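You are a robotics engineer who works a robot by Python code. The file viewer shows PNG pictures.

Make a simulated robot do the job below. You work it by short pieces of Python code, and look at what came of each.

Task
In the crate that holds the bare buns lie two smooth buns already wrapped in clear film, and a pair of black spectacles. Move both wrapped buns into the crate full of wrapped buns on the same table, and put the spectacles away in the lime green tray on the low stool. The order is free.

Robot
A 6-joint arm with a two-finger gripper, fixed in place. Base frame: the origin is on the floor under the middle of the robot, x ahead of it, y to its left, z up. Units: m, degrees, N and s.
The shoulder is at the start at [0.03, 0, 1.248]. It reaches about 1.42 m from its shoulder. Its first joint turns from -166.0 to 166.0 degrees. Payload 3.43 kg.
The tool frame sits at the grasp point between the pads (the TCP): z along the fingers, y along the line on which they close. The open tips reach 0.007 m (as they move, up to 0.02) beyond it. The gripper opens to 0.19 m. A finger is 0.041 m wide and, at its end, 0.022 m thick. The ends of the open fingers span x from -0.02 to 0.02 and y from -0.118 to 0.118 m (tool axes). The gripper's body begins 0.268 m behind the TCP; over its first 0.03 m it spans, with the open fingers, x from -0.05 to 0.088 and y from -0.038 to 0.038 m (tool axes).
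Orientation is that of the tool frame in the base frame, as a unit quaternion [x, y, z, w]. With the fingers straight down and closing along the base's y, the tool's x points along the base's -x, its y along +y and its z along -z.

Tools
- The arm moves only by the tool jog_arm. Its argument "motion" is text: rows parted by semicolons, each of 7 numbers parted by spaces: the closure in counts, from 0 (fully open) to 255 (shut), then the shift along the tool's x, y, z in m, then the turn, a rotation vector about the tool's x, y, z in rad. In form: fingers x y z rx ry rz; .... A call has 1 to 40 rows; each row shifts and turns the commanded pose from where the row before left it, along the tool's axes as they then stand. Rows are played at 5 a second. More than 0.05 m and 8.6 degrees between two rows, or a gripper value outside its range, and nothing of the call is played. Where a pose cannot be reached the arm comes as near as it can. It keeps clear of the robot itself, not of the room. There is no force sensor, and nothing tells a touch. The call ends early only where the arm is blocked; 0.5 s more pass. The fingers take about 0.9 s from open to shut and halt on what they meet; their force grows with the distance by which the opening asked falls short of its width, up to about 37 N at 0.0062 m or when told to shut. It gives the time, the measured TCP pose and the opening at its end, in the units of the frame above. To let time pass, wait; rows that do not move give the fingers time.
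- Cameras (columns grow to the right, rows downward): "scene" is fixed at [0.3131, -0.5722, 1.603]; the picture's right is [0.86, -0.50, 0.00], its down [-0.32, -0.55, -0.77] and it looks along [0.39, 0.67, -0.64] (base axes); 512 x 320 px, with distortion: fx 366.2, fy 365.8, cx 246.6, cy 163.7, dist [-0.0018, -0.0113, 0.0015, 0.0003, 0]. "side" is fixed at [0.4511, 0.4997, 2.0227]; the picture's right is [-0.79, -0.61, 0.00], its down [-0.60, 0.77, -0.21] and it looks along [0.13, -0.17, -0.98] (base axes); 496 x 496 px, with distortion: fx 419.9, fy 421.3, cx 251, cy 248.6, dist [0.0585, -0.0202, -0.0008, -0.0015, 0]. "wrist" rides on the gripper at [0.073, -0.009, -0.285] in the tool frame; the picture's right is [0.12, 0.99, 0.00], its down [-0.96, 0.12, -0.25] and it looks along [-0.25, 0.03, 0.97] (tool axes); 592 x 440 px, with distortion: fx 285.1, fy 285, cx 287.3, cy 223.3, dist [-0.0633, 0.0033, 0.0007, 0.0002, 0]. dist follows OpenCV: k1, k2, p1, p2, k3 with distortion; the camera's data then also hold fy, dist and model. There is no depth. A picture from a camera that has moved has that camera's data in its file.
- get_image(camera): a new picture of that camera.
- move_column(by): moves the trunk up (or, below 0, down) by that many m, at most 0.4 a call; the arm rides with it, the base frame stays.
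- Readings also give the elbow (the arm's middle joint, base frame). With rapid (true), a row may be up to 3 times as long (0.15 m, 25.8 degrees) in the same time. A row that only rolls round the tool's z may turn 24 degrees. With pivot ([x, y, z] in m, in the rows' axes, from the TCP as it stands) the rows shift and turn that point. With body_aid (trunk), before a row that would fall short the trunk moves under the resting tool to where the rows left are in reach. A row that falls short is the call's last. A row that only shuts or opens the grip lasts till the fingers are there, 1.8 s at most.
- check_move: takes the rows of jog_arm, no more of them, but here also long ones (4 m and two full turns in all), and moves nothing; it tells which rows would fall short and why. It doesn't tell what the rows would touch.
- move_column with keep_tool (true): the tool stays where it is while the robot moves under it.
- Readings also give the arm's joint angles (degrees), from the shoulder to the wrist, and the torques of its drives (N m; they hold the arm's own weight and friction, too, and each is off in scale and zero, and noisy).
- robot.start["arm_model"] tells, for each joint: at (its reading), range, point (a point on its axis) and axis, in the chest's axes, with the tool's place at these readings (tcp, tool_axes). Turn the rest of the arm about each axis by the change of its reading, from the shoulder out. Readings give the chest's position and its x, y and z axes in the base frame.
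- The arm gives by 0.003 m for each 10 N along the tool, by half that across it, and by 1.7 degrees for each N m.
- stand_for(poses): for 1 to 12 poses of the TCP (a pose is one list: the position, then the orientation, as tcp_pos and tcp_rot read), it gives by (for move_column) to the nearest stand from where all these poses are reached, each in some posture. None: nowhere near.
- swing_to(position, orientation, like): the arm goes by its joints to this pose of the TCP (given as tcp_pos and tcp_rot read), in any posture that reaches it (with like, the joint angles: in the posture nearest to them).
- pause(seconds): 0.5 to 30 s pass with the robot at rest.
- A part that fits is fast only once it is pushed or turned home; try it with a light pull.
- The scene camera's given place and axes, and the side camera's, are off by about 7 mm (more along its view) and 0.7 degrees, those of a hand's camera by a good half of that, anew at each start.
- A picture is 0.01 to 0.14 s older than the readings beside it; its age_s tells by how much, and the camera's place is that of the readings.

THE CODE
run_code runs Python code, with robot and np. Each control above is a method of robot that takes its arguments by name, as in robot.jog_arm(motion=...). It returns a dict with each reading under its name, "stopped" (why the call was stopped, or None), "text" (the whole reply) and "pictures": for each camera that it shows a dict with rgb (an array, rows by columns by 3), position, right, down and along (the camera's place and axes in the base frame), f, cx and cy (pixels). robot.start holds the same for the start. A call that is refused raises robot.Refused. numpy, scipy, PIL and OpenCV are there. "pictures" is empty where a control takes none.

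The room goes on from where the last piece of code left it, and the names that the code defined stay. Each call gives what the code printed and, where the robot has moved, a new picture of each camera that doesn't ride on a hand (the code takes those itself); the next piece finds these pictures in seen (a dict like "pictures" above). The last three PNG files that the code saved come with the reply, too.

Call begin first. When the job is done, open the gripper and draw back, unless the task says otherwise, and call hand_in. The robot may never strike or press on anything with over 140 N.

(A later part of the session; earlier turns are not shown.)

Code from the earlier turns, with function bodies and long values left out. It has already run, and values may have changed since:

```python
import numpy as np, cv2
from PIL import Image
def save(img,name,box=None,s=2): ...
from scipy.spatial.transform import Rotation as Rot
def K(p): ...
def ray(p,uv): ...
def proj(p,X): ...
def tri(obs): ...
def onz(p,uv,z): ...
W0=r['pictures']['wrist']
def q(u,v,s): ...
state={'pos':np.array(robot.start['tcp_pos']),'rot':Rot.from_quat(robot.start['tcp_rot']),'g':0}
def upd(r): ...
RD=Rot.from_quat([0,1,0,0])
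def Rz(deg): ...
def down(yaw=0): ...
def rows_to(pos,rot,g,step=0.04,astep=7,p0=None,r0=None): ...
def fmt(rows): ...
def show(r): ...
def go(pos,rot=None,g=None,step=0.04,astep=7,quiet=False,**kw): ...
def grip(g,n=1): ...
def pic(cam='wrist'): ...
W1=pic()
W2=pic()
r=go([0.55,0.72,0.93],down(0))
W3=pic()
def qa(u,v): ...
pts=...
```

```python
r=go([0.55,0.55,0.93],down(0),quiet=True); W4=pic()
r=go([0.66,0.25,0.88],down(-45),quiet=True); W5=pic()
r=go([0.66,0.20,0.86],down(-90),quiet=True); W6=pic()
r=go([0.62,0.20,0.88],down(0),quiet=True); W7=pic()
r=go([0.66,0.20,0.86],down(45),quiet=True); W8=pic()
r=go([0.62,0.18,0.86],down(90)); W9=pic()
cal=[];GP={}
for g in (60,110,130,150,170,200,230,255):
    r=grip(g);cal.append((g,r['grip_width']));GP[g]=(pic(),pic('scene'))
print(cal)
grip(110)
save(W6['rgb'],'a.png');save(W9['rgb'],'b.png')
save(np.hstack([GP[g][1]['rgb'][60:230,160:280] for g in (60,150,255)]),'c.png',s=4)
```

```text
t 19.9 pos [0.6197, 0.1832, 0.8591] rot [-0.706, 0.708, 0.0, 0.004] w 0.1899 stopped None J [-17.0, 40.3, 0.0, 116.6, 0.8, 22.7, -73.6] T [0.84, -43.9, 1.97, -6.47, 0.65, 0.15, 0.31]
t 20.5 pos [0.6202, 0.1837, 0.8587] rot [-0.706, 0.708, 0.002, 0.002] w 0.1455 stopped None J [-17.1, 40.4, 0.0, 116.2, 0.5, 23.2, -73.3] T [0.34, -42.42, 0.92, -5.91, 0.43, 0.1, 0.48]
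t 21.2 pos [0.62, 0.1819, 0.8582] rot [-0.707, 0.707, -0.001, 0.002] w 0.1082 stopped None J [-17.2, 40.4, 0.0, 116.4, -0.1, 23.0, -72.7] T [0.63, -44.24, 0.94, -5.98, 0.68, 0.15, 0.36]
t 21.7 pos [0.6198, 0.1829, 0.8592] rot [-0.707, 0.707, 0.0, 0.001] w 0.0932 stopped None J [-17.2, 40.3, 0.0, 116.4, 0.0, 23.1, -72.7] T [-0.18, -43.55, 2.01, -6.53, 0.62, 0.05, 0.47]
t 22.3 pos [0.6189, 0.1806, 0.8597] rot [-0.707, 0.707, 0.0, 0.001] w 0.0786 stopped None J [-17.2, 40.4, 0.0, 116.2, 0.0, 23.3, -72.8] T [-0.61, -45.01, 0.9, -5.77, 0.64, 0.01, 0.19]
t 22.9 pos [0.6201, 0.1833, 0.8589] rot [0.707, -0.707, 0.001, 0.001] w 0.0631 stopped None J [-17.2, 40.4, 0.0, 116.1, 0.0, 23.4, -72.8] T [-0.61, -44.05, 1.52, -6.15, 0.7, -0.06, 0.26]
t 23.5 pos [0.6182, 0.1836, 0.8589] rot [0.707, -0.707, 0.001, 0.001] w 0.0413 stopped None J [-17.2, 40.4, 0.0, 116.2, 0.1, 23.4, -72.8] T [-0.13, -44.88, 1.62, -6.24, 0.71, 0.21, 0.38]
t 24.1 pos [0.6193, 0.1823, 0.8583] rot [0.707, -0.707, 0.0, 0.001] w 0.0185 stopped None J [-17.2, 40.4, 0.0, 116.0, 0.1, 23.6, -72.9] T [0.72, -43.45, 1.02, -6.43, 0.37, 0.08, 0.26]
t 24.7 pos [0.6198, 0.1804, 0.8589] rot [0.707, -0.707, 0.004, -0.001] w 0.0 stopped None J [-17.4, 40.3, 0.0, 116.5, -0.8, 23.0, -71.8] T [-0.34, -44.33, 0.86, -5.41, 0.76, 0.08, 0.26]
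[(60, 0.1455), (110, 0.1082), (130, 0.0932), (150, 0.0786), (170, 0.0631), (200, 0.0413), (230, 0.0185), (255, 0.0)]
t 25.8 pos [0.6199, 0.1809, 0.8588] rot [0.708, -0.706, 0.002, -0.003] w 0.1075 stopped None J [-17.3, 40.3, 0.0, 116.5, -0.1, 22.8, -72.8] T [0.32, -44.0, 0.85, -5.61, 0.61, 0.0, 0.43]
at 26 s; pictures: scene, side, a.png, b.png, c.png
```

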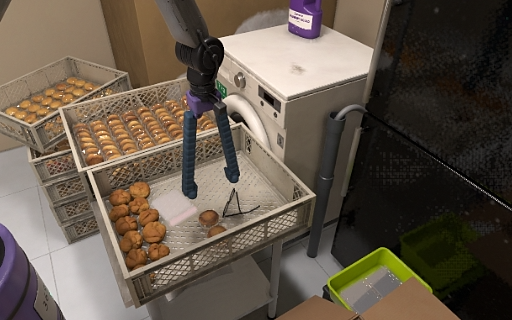

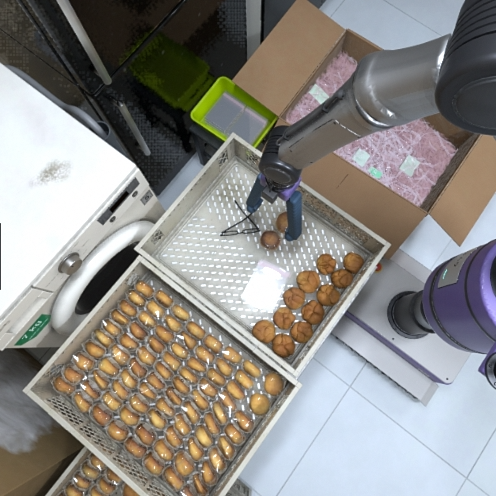

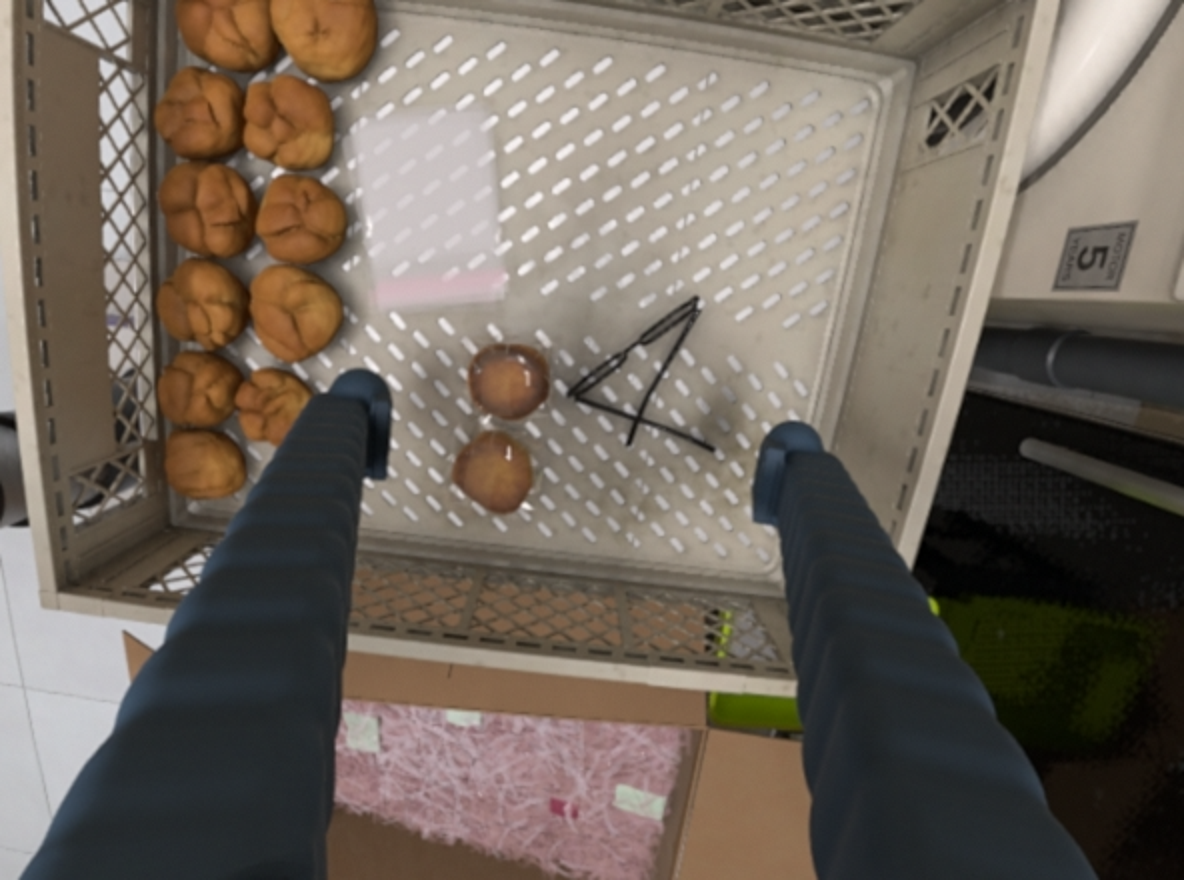

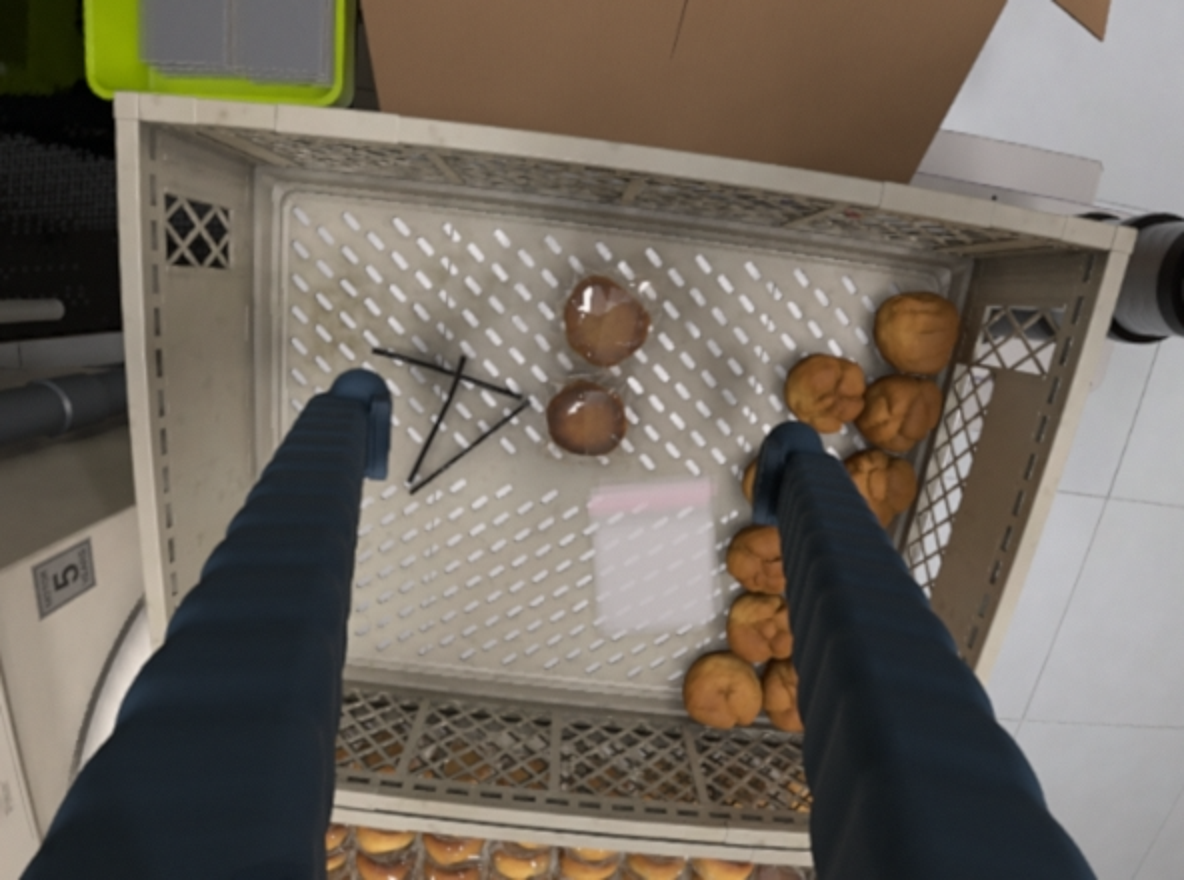

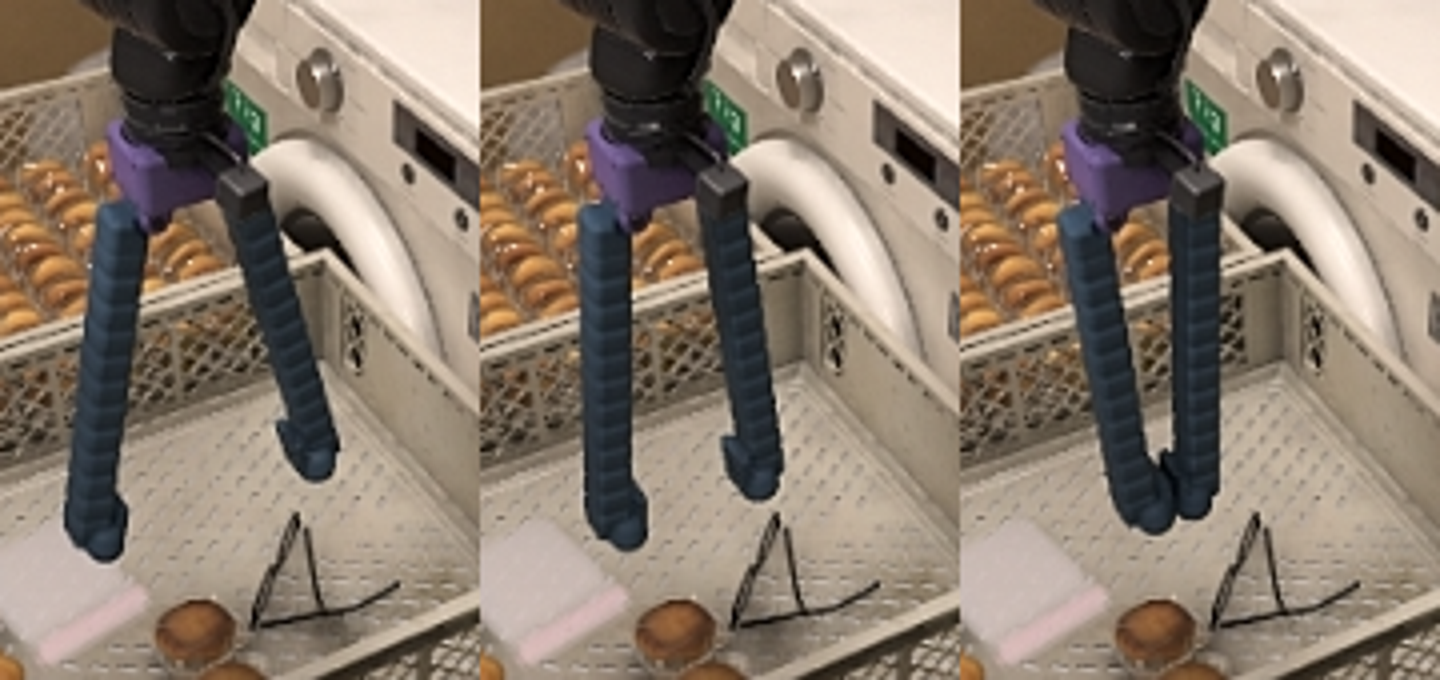

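```python
from scipy.optimize import least_squares
views=[W0,W1,W2,W3,W4,W5,W6,W7,W8,W9]
def rect(p,z,x0,x1,y0,y1,res=0.001):
    xs=np.arange(x1,x0,-res);ys=np.arange(y1,y0,-res)
    X,Y=np.meshgrid(xs,ys,indexing='ij')
    uv=proj(p,np.c_[X.ravel(),Y.ravel(),np.full(X.size,z)]).reshape(*X.shape,2).astype(np.float32)
    return cv2.remap(p['rgb'],uv[...,0],uv[...,1],cv2.INTER_CUBIC)
sift=cv2.SIFT_create(contrastThreshold=0.02)
feat=[]
for p in views:
    g=cv2.resize(cv2.cvtColor(p['rgb'],cv2.COLOR_RGB2GRAY),None,fx=2,fy=2,interpolation=cv2.INTER_CUBIC)
    m=np.full(g.shape,255,np.uint8)
    cv2.fillPoly(m,[np.array([[0,880],[300,380],[400,350],[400,500],[345,880]]),np.array([[745,400],[830,410],[1120,880],[790,880],[745,530]])],0)
    k,d=sift.detectAndCompute(g,m)
    feat.append((np.array([x.pt for x in k])/2-0.375,d))
bf=cv2.BFMatcher()
M=[]
for i in range(len(views)):
    for j in range(i+1,len(views)):
        n=0
        for a,b in bf.knnMatch(feat[i][1],feat[j][1],k=2):
            if a.distance<0.7*b.distance:
                u,v=feat[i][0][a.queryIdx],feat[j][0][a.trainIdx]
                X,e=tri([(views[i],u),(views[j],v)])
                if np.abs(e).max()<4 and -0.1<X[2]<0.95: M.append((i,j,u,v));n+=1
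print(len(M))
def nrm(p,uv): 
    n=cv2.undistortPoints(np.array(uv,float).reshape(-1,1,2),K(p),np.array(p['dist'],float))[:,0]
    return np.c_[n,np.ones(len(n))]
I=np.array([m[0] for m in M]);J=np.array([m[1] for m in M])
U=nrm(W0,[m[2] for m in M]);V=nrm(W0,[m[3] for m in M])
def adj(p,x,y=np.zeros(6)):
    R=np.array([p['right'],p['down'],p['along']]).T
    u,_,vt=np.linalg.svd(R);R=u@vt
    o=np.array(p['position'])+R@x[:3]+y[:3]
    R2=Rot.from_rotvec(y[3:]).as_matrix()@R@Rot.from_rotvec(x[3:6]).as_matrix()
    p2=dict(p);p2.update(position=o,right=R2[:,0],down=R2[:,1],along=R2[:,2]);return p2
def res(x):
    ps=[adj(p,x[:6],x[6+6*i:12+6*i]) for i,p in enumerate(views)]
    O=np.array([p['position'] for p in ps]);Rm=np.array([np.array([p['right'],p['down'],p['along']]).T for p in ps])
    a=np.einsum('nij,nj->ni',Rm[I],U);b=np.einsum('nij,nj->ni',Rm[J],V);t=O[J]-O[I]
    e=np.einsum('ni,ni->n',np.cross(a,b),t)/np.sqrt((np.cross(t,a)**2).sum(1)+(np.cross(t,b)**2).sum(1))*285/0.4
    e=np.sign(e)*np.sqrt(np.log1p(e**2))
    pr=np.r_[x[:3]/0.004,x[3:6]/0.007,(x[6:].reshape(-1,6)/np.array([.001]*3+[.004]*3)).ravel()]
    return np.r_[e,pr]
sol=least_squares(res,np.zeros(6+6*len(views)),x_scale=0.001)
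XC=sol.x[:6];print(XC,np.median(np.abs(sol.fun[:len(M)])));print(sol.x[6:].reshape(-1,6))
VA=[adj(p,XC,sol.x[6+6*i:12+6*i]) for i,p in enumerate(views)]
P=np.array([tri([(VA[i],u),(VA[j],v)])[0] for i,j,u,v in M if np.linalg.norm(VA[i]['position']-VA[j]['position'])>0.1])
s=(P[:,0]>0.5)&(P[:,0]<0.85)&(P[:,1]>0.07)&(P[:,1]<0.45)
print(np.percentile(P[s,2],[5,25,50,75,95]),s.sum())
s=(P[:,0]>0.38)&(P[:,0]<0.85)&(P[:,1]>0.55)&(P[:,1]<0.92)
print(np.percentile(P[s,2],[5,25,50,75,95]),s.sum())
save(np.hstack([rect(VA[i],0.685,0.53,0.81,0.05,0.33) for i in (1,6,9)]),'a.png',s=2)
```

```text
4044
[-0.0018  0.0007  0.0001  0.0016  0.0062 -0.0038] 0.3372716702181209
[[ 0.0002  0.     -0.0002  0.0003  0.0003  0.0015]
 [-0.     -0.0002 -0.0004  0.0006 -0.0002 -0.0001]
 [-0.0002  0.0006 -0.0005 -0.0011  0.0003  0.0005]
 [ 0.0005 -0.0002 -0.0005 -0.003   0.0028  0.0001]
 [-0.0003  0.0002  0.0005  0.0028  0.0009 -0.0005]
 [ 0.0006 -0.0005  0.0005  0.0005 -0.0012 -0.0009]
 [-0.0004  0.0003 -0.     -0.0009 -0.0022 -0.0009]
 [-0.0004  0.0001  0.0013  0.0002 -0.0004  0.0013]
 [ 0.0001 -0.0004 -0.0007 -0.0001 -0.001  -0.0009]
 [-0.0001  0.     -0.0001  0.0009 -0.001   0.0018]]
[0.5743 0.662  0.6637 0.6675 0.733 ] 251
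[0.6916 0.7206 0.7248 0.7273 0.7347] 77
at 26 s; pictures: a.png
```

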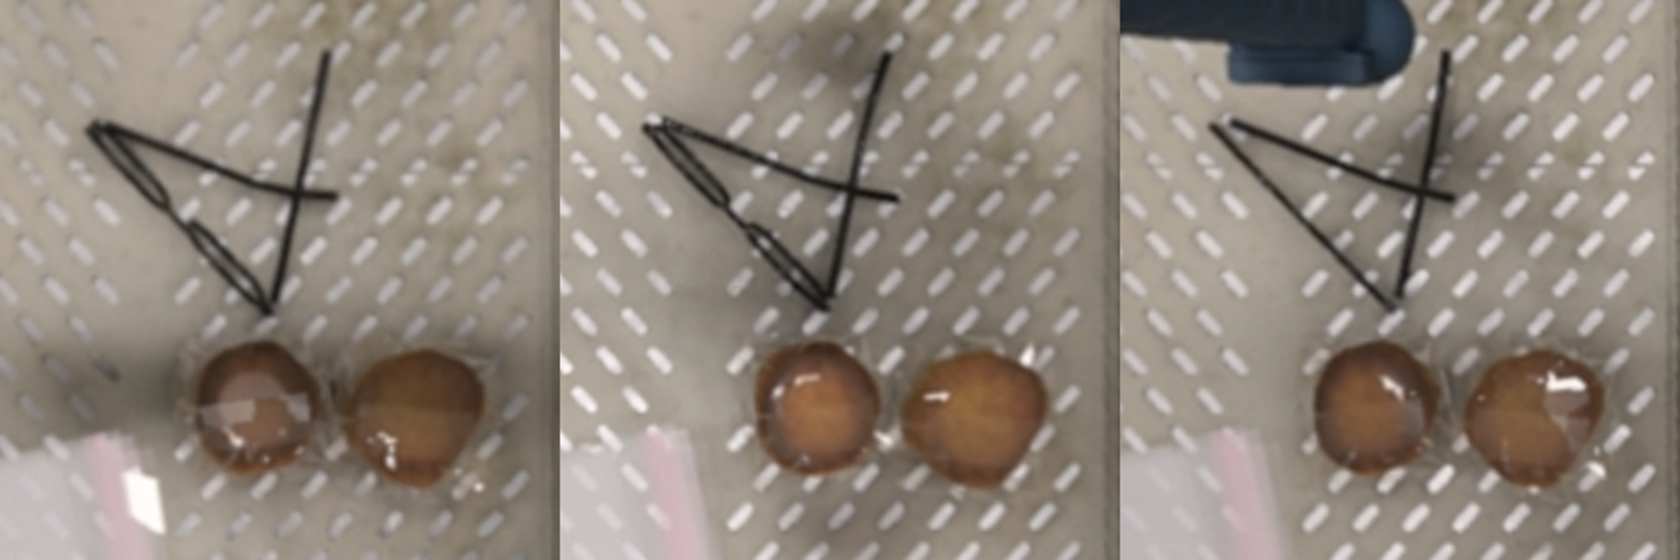

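```python
grip(60)
def tilt(ax,deg,yaw): return Rot.from_euler(ax,deg,degrees=True)*down(yaw)
go([0.68,0.28,0.87],down(0),quiet=True)
r=go([0.68,0.33,0.86],tilt('x',-35,0)); Wa=pic()
r=go([0.68,0.22,0.87],down(0),quiet=True)
r=go([0.68,0.12,0.87],tilt('x',30,0)); Wb=pic()
r=go([0.68,0.22,0.87],down(0),quiet=True)
save(Wa['rgb'],'a.png');save(Wb['rgb'],'b.png')
```

```text
t 26.5 pos [0.6199, 0.1806, 0.8589] rot [0.708, -0.706, 0.002, -0.003] w 0.1448 stopped None J [-17.2, 40.3, 0.0, 116.5, 0.0, 22.8, -72.8] T [0.16, -42.77, 1.54, -5.96, 0.47, -0.08, 0.53]
t 31.4 pos [0.681, 0.3307, 0.8611] rot [-0.001, 0.953, -0.302, 0.001] w 0.1448 stopped None J [-41.3, 62.3, 0.0, 72.6, -27.2, 72.0, 55.9] T [0.19, -59.13, 1.89, -9.18, -0.11, 0.89, 0.43]
t 35.2 pos [0.68, 0.121, 0.8688] rot [0.0, 0.966, 0.258, 0.002] w 0.1448 stopped None J [7.5, 46.2, 0.0, 110.6, 51.0, 39.3, -52.3] T [-0.5, -47.29, 1.03, -5.98, 1.03, 0.84, 0.42]
at 37 s; pictures: scene, side, a.png, b.png
```

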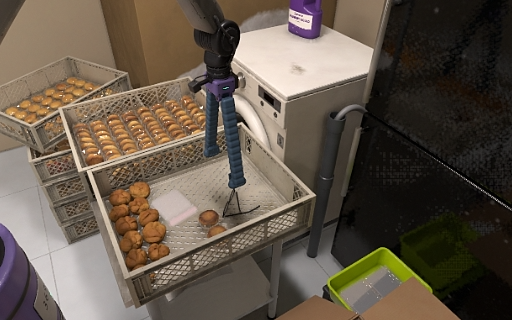

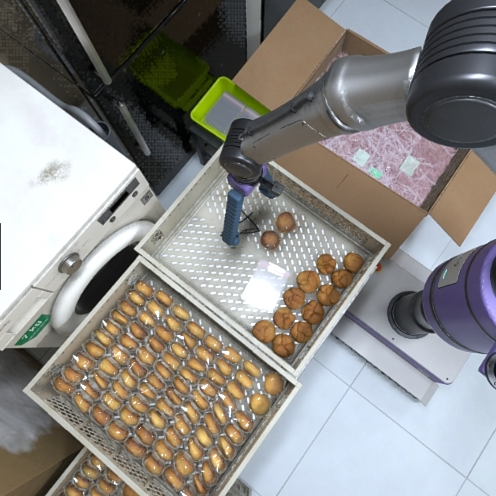

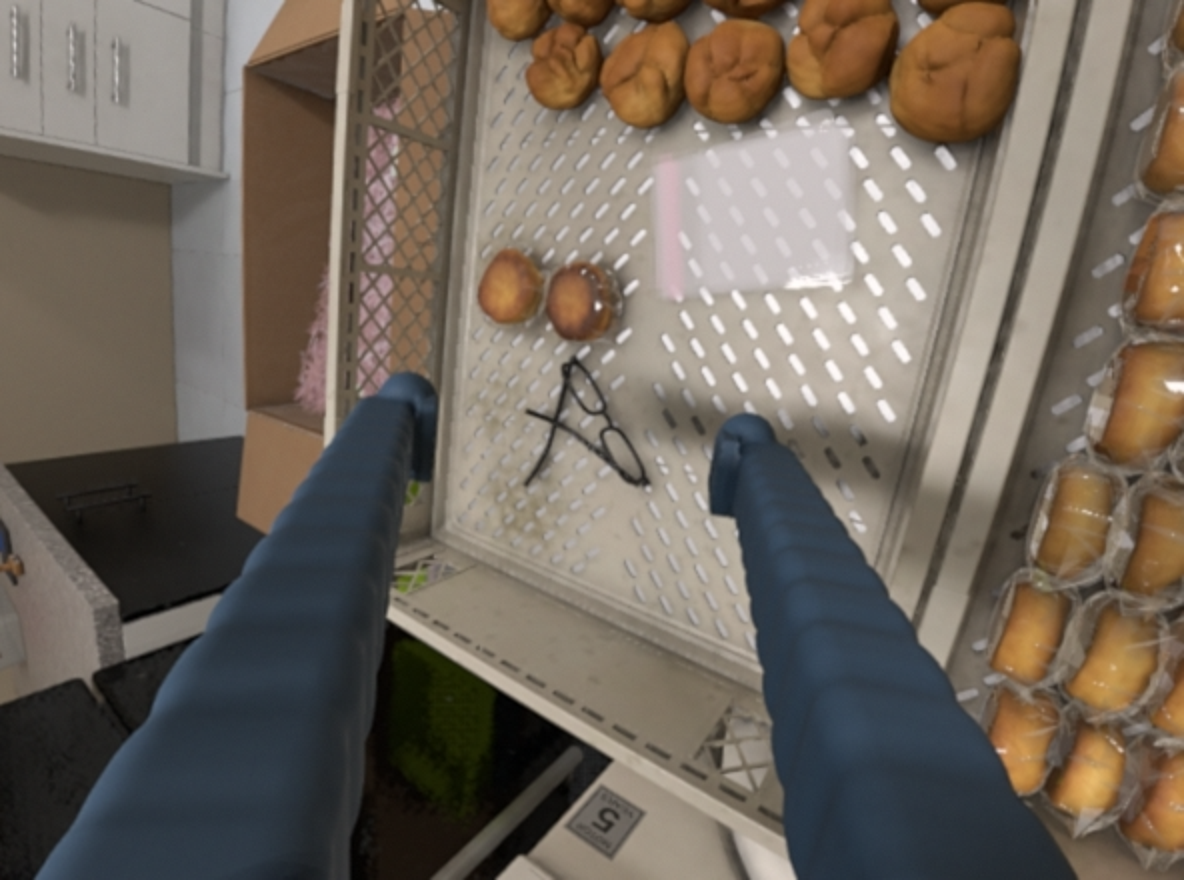

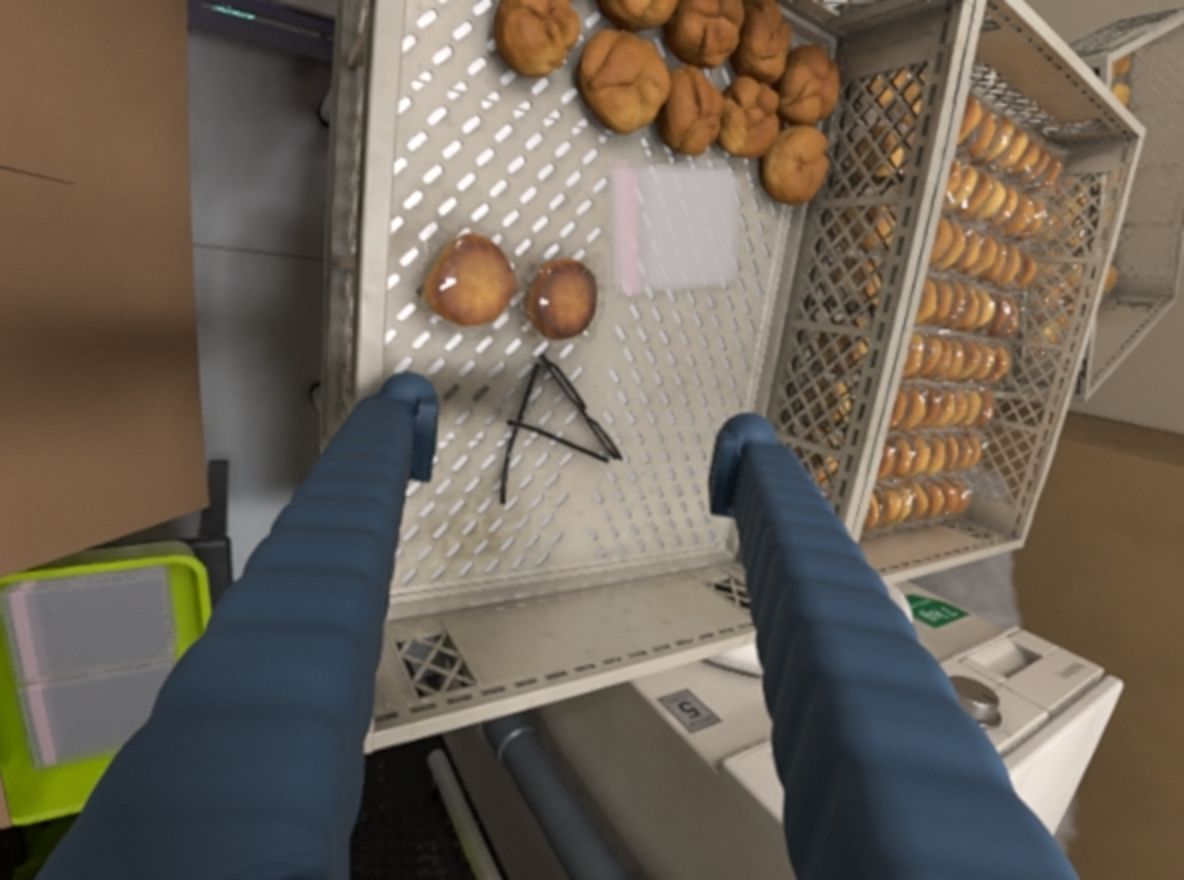

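```python
views=[W0,W1,W2,W3,W4,W5,W6,W7,W8,W9,Wa,Wb]
for p in views[10:]:
    g=cv2.resize(cv2.cvtColor(p['rgb'],cv2.COLOR_RGB2GRAY),None,fx=2,fy=2,interpolation=cv2.INTER_CUBIC)
    m=np.full(g.shape,255,np.uint8)
    cv2.fillPoly(m,[np.array([[0,880],[350,380],[450,350],[450,500],[380,880]]),np.array([[700,400],[790,400],[1100,880],[760,880],[700,530]])],0)
    k,d=sift.detectAndCompute(g,m)
    feat.append((np.array([x.pt for x in k])/2-0.375,d))
# floor-plane tracks: correlate rectified patches so that all views share the same floor points
def gray(a): return cv2.cvtColor(a,cv2.COLOR_RGB2GRAY).astype(np.float32)
VB=[adj(p,XC) for p in views]
Z=0.665;x0,x1,y0,y1=0.46,0.86,0.06,0.46
def fmask(i):
    m=np.full((880,1184),255,np.uint8)
    if i<10: cv2.fillPoly(m,[np.array([[0,880],[300,380],[400,350],[400,500],[345,880]]),np.array([[745,400],[830,410],[1120,880],[790,880],[745,530]])],0)
    else: cv2.fillPoly(m,[np.array([[0,880],[350,380],[450,350],[450,500],[380,880]]),np.array([[700,400],[790,400],[1100,880],[760,880],[700,530]])],0)
    return m[::2,::2]
RC=[gray(rect(p,Z,x0,x1,y0,y1)) for p in VB]
RM=[rect(dict(p,rgb=fmask(i)),Z,x0,x1,y0,y1) for i,p in enumerate(VB)]
tracks=[]
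for a in range(25,380,22):
  for b in range(25,380,22):
    X=np.array([x1-a*.001,y1-b*.001,Z])
    if np.hypot(X[0]-.604,X[1]-.2)<.07 or np.hypot(X[0]-.604,X[1]-.12)<.07 or (0.63<X[0]<0.81 and .13<X[1]<.31) or (X[0]<.62 and X[1]>.24): continue
    T=RC[6][a-13:a+14,b-13:b+14]
    if RM[6][a-13:a+14,b-13:b+14].min()<250 or T.std()<6: continue
    tr=[]
    for i in range(12):
        if RM[i][a-19:a+20,b-19:b+20].min()<250: continue
        c=cv2.matchTemplate(RC[i][a-19:a+20,b-19:b+20],T,cv2.TM_CCOEFF_NORMED)
        u,v=np.unravel_index(c.argmax(),c.shape)
        if c.max()<0.8 or u in(0,12) or v in(0,12): continue
        du=(c[u-1,v]-c[u+1,v])/(2*(c[u-1,v]-2*c[u,v]+c[u+1,v]));dv=(c[u,v-1]-c[u,v+1])/(2*(c[u,v-1]-2*c[u,v]+c[u,v+1]))
        tr.append((i,proj(VB[i],X-np.array([u+du-6,v+dv-6,0])*.001)))
    if len(tr)>=4: tracks.append(tr)
print(len(tracks),np.bincount([i for t in tracks for i,_ in t]))
TI=np.array([i for t in tracks for i,_ in t]);TK=np.array([k for k,t in enumerate(tracks) for _ in t]);TU=nrm(W0,[u for t in tracks for _,u in t])
def res2(x):
    ps=[adj(p,x[:6],x[7+6*i:13+6*i]) for i,p in enumerate(views)]
    O=np.array([p['position'] for p in ps]);Rm=np.array([np.array([p['right'],p['down'],p['along']]).T for p in ps])
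    a=np.einsum('nij,nj->ni',Rm[I],U);b=np.einsum('nij,nj->ni',Rm[J],V);t=O[J]-O[I]
    e=np.einsum('ni,ni->n',np.cross(a,b),t)/np.sqrt((np.cross(t,a)**2).sum(1)+(np.cross(t,b)**2).sum(1))*285/0.4
    e=np.sign(e)*np.sqrt(np.log1p(e**2))
    d=np.einsum('nij,nj->ni',Rm[TI],TU);Pp=O[TI]+d*((x[6]-O[TI,2])/d[:,2])[:,None]
    mean=np.array([np.bincount(TK,Pp[:,k])/np.bincount(TK) for k in range(2)]).T
    f=((Pp[:,:2]-mean[TK])/0.0006).ravel();f=np.sign(f)*np.sqrt(np.log1p(f**2))
    pr=np.r_[x[:3]/0.004,x[3:6]/0.007,(x[7:].reshape(-1,6)/np.array([.0007]*3+[.002]*3)).ravel()]
    return np.r_[e,f,pr]
xi=np.zeros(7+72);xi[:6]=XC;xi[6]=Z
sol=least_squares(res2,xi,x_scale=0.001)
XC=sol.x[:6];print(XC,'floor',sol.x[6]);print(sol.x[7:].reshape(-1,6)[-2:])
VA=[adj(p,XC,sol.x[7+6*i:13+6*i]) for i,p in enumerate(views)]
def crop_at(p,X,h=50,s=5):
    u,v=np.round(proj(p,X)).astype(int)
    a=np.pad(p['rgb'],((h,h),(h,h),(0,0)))[v:v+2*h,u:u+2*h]
    return np.array(Image.fromarray(a).resize((2*h*s,2*h*s),Image.BICUBIC)),(u-h,v-h)
cs=[crop_at(VA[i],[0.72,0.22,0.675],h=50,s=6) for i in (10,11,3,9)]
print([c[1] for c in cs])
Image.fromarray(np.vstack([np.hstack([cs[0][0],cs[1][0]]),np.hstack([cs[2][0],cs[3][0]])])).save('a.png')
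```

```text
52 [37 23 19  0  9 50 50 21 37 48  9  4]
[-0.0018  0.0015 -0.0018  0.0013  0.0064 -0.0025] floor 0.6655435408988696
[[ 0.0004  0.     -0.0001  0.0001 -0.0026 -0.0005]
 [ 0.0003 -0.     -0.0001 -0.0002 -0.001  -0.0005]]
[(np.int64(243), np.int64(166)), (np.int64(228), np.int64(164)), (np.int64(-11), np.int64(196)), (np.int64(175), np.int64(159))]
at 37 s; pictures: a.png
```

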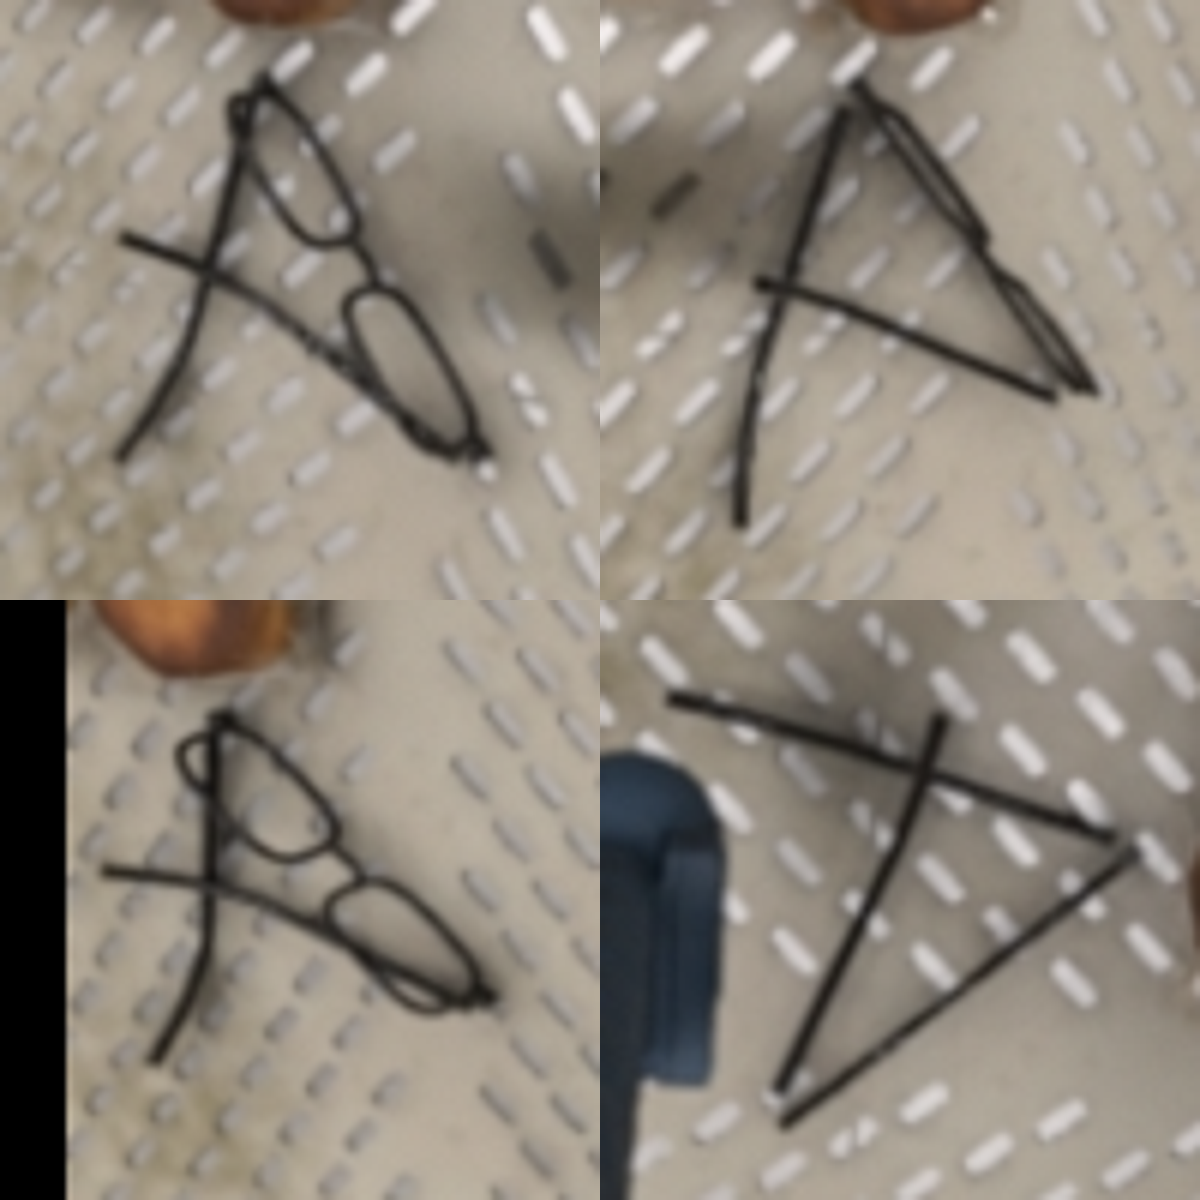

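```python
def wp(): return adj(pic(),XC)
def mark(p,pts,name,box=None,s=2):
    im=p['rgb']
    b=box or (0,0,im.shape[1],im.shape[0])
    im=np.array(Image.fromarray(im[b[1]:b[3],b[0]:b[2]]).resize((int((b[2]-b[0])*s),int((b[3]-b[1])*s)),Image.BICUBIC))
    for X in pts:
        u,v=proj(p,X);cv2.drawMarker(im,(int((u-b[0]+.5)*s),int((v-b[1]+.5)*s)),(0,255,0),cv2.MARKER_CROSS,12,1)
    Image.fromarray(im).save(name)
BB=np.array([0.602,0.1225,0.685]);BA=np.array([0.606,0.201,0.685])
go([0.602,0.1225,0.85],down(90),g=110)
go([0.602,0.1225,0.75],down(90),step=0.025)
p=wp();t=state['pos'];R=state['rot']
mark(p,[BB,BA,t,t+R.apply([0,.054,0]),t+R.apply([0,-.054,0])],'a.png')
```

```text
t 40.7 pos [0.6017, 0.1224, 0.8505] rot [-0.707, 0.707, 0.005, -0.002] w 0.1077 stopped None J [-12.0, 39.7, 0.0, 120.5, 0.7, 20.1, -78.6] T [-0.74, -42.79, 1.8, -5.65, 0.92, -0.05, 0.27]
t 42.2 pos [0.6007, 0.1229, 0.7502] rot [-0.707, 0.707, -0.001, 0.001] w 0.1077 stopped None J [-12.2, 49.6, 0.0, 120.6, -0.4, 9.6, -77.3] T [0.61, -46.41, 1.87, -3.54, 0.77, 0.19, 0.34]
at 42 s; pictures: scene, side, a.png
```

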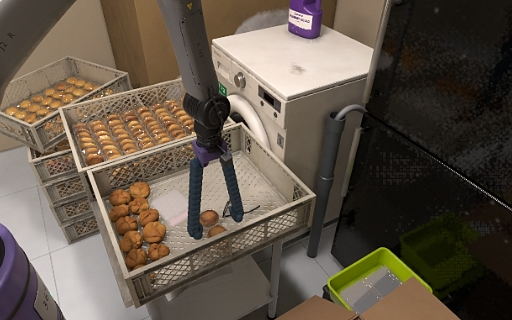

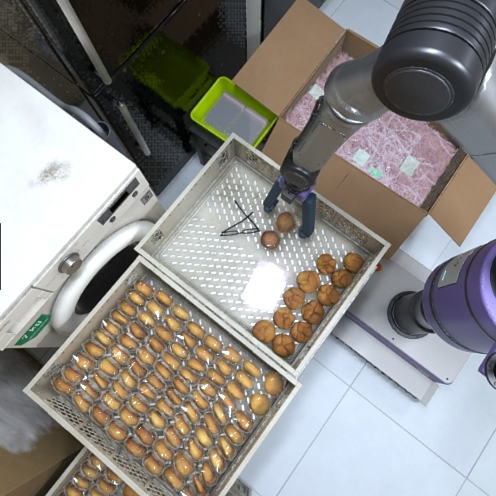

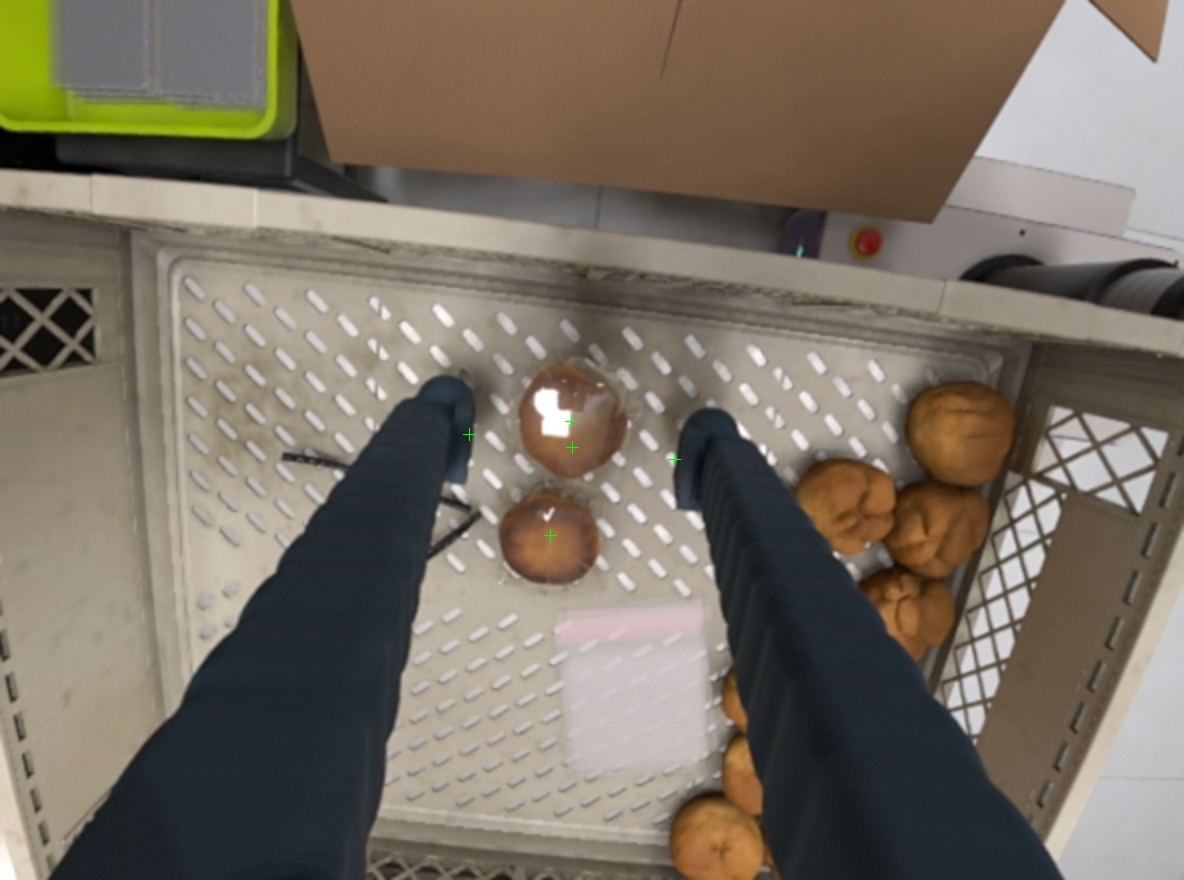

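```python
go([0.602,0.1225,0.691],down(90),step=0.012)
def wof(g): return 0.19*(1-g/255)+0.0003
def soft_close(g0,gmax,over=0.0018,dg=5):
    g=g0
    while g<=gmax:
        state['g']=g
        r=robot.jog_arm(motion=fmt([[g,0,0,0,0,0,0]]*2));upd(r)
        print(g,round(wof(g),4),r['grip_width'],r['stopped'])
        if r['grip_width']-wof(g)>over: break
        g+=dg
    return r
p=wp();save(p['rgb'],'a.png',box=(180,130,400,330),s=4)
soft_close(145,185)
p=wp();save(p['rgb'],'b.png',box=(180,130,400,330),s=4)
```

```text
t 43.6 pos [0.6031, 0.1241, 0.6933] rot [-0.707, 0.707, -0.001, 0.001] w 0.1077 stopped None J [-12.2, 55.7, 0.0, 118.6, -0.8, 5.5, -76.9] T [-0.23, -48.22, 1.81, -2.86, 0.72, 0.0, 0.41]
145 0.0823 0.0815 None
150 0.0785 0.0778 None
155 0.0748 0.0733 None
160 0.0711 0.0706 None
165 0.0674 0.0663 None
170 0.0636 0.0626 None
175 0.0599 0.0588 None
180 0.0562 0.0562 None
185 0.0525 0.0517 None
at 53 s; pictures: scene, side, a.png, b.png
```

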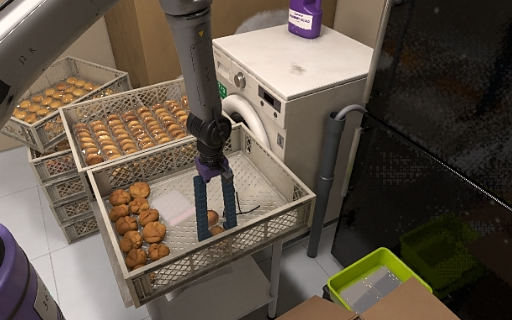

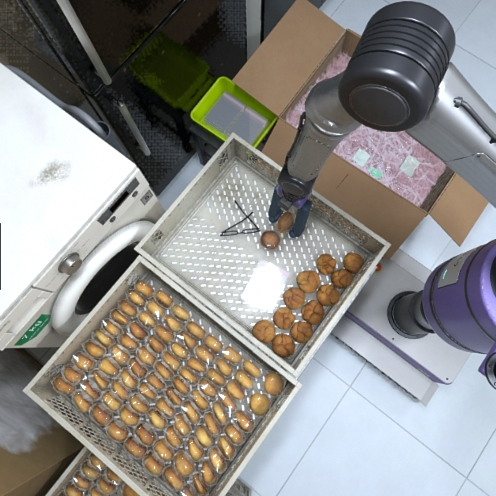

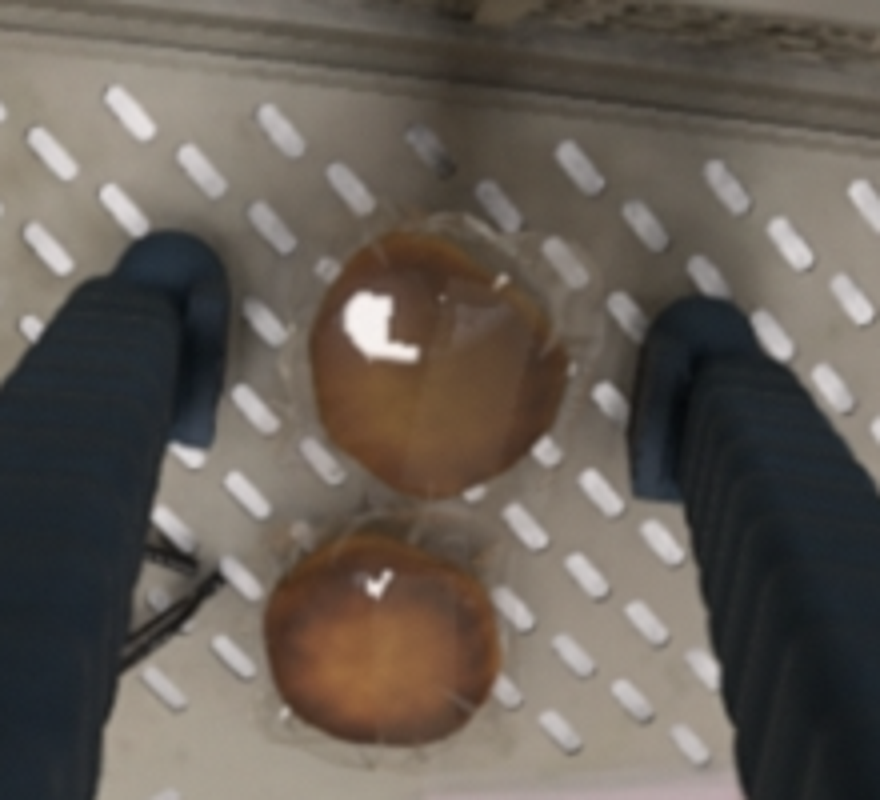

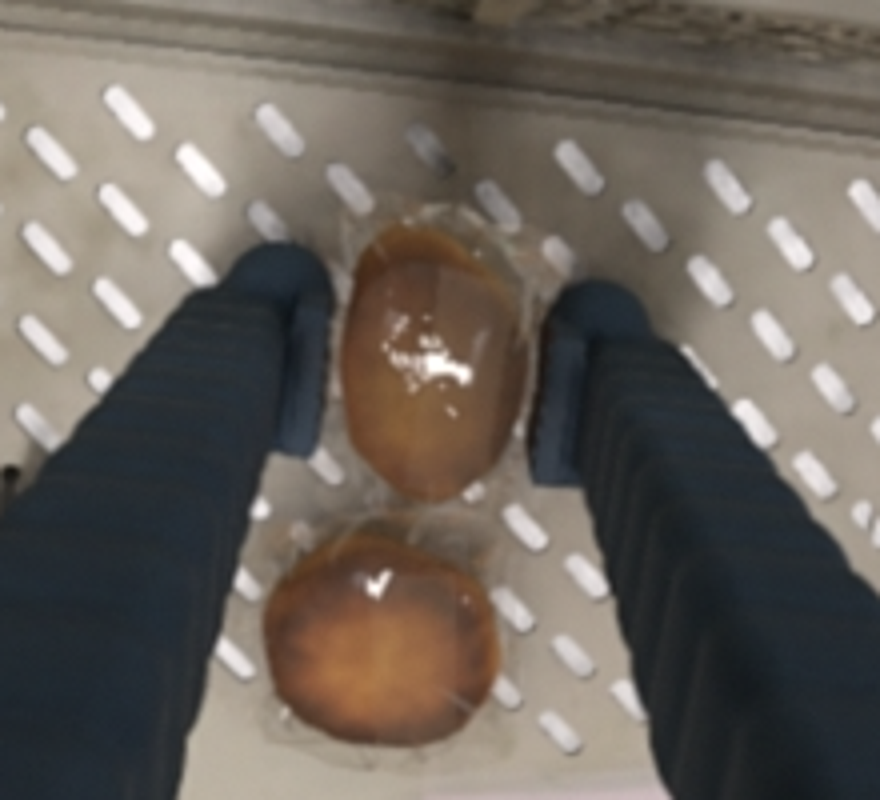

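```python
grip(171,2)
p=wp();save(p['rgb'],'a.png',box=(180,130,400,330),s=4)
go([0.602,0.1225,0.73],down(90),step=0.008)
p=wp();save(p['rgb'],'b.png',box=(180,130,400,330),s=4)
save(pic('scene')['rgb'],'c.png',box=(160,170,280,260),s=7)
```

```text
t 53.4 pos [0.6032, 0.1239, 0.6906] rot [0.708, -0.706, 0.001, 0.0] w 0.0637 stopped None J [-12.2, 55.8, 0.0, 118.4, -1.1, 5.7, -76.6] T [0.49, -48.34, 1.46, -2.38, 0.61, -0.19, 0.36]
t 55.4 pos [0.6037, 0.121, 0.7322] rot [0.708, -0.706, 0.001, -0.002] w 0.0625 stopped None J [-12.0, 51.6, 0.0, 119.7, -0.6, 8.4, -77.3] T [0.65, -47.61, 1.27, -2.54, 0.7, 0.09, 0.39]
at 55 s; pictures: scene, side, a.png, b.png, c.png
```

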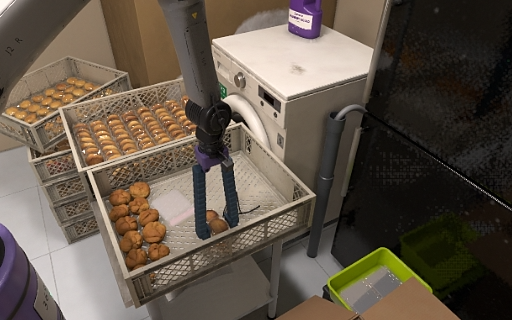

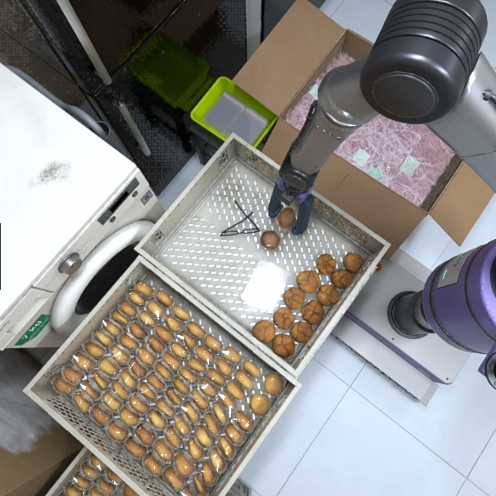

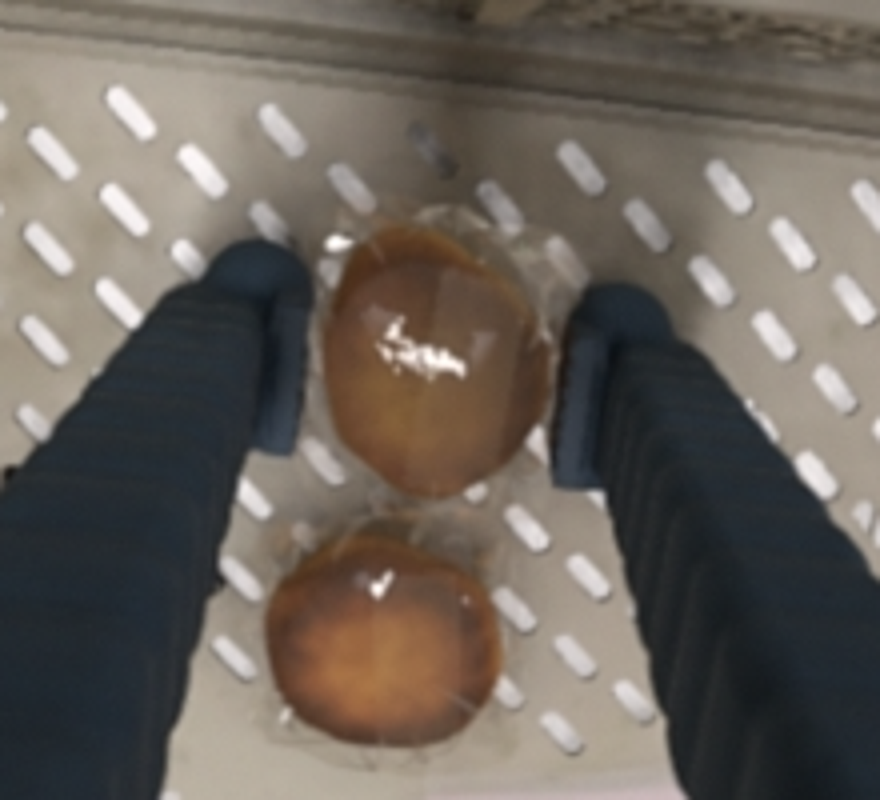

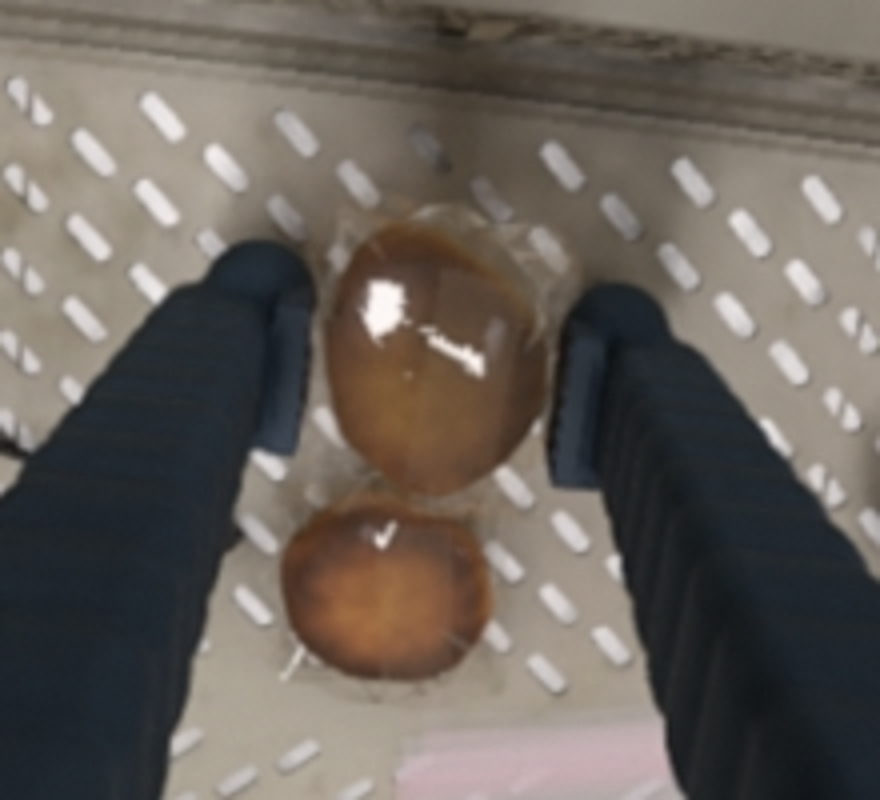

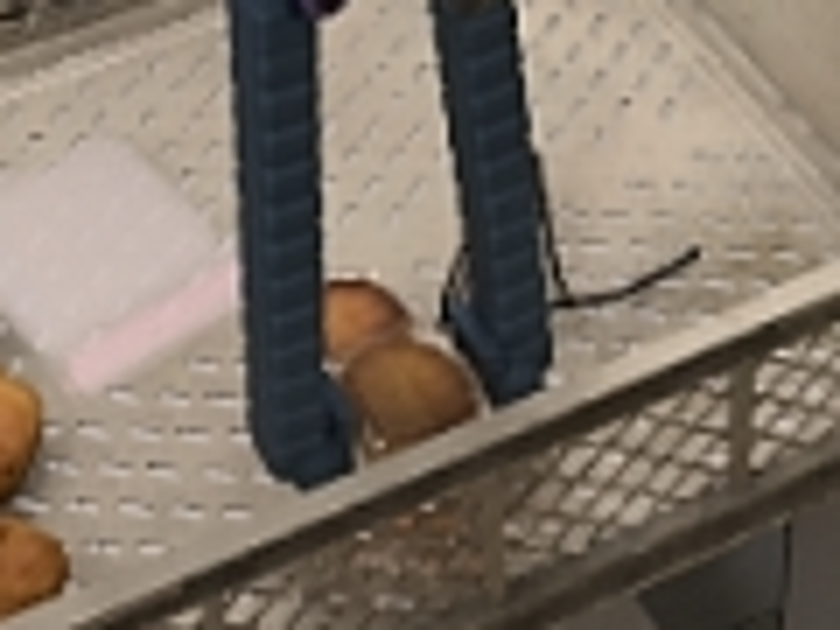

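```python
go([0.602,0.14,0.88],down(90),step=0.02)
go([0.59,0.70,0.88],down(90),step=0.025)
Wc=wp();save(Wc['rgb'],'a.png')
save(np.hstack([rect(VA[3],0.72,0.27,0.9,0.5,1.0),rect(Wc,0.72,0.27,0.9,0.5,1.0)]),'b.png',s=1.6)
```

```text
t 57.5 pos [0.6026, 0.141, 0.879] rot [-0.704, 0.71, 0.002, 0.001] w 0.0617 stopped None J [-13.7, 37.1, 0.0, 120.2, 0.4, 22.6, -76.1] T [0.44, -41.37, 1.14, -5.66, 0.78, 0.09, 0.24]
t 63.0 pos [0.5868, 0.699, 0.8785] rot [-0.707, 0.707, -0.003, -0.001] w 0.0617 stopped None J [-51.6, 59.3, 0.0, 64.9, -0.3, 55.9, -38.2] T [-0.48, -58.67, 0.28, -12.64, 0.76, 0.26, 0.32]
at 64 s; pictures: scene, side, a.png, b.png
```

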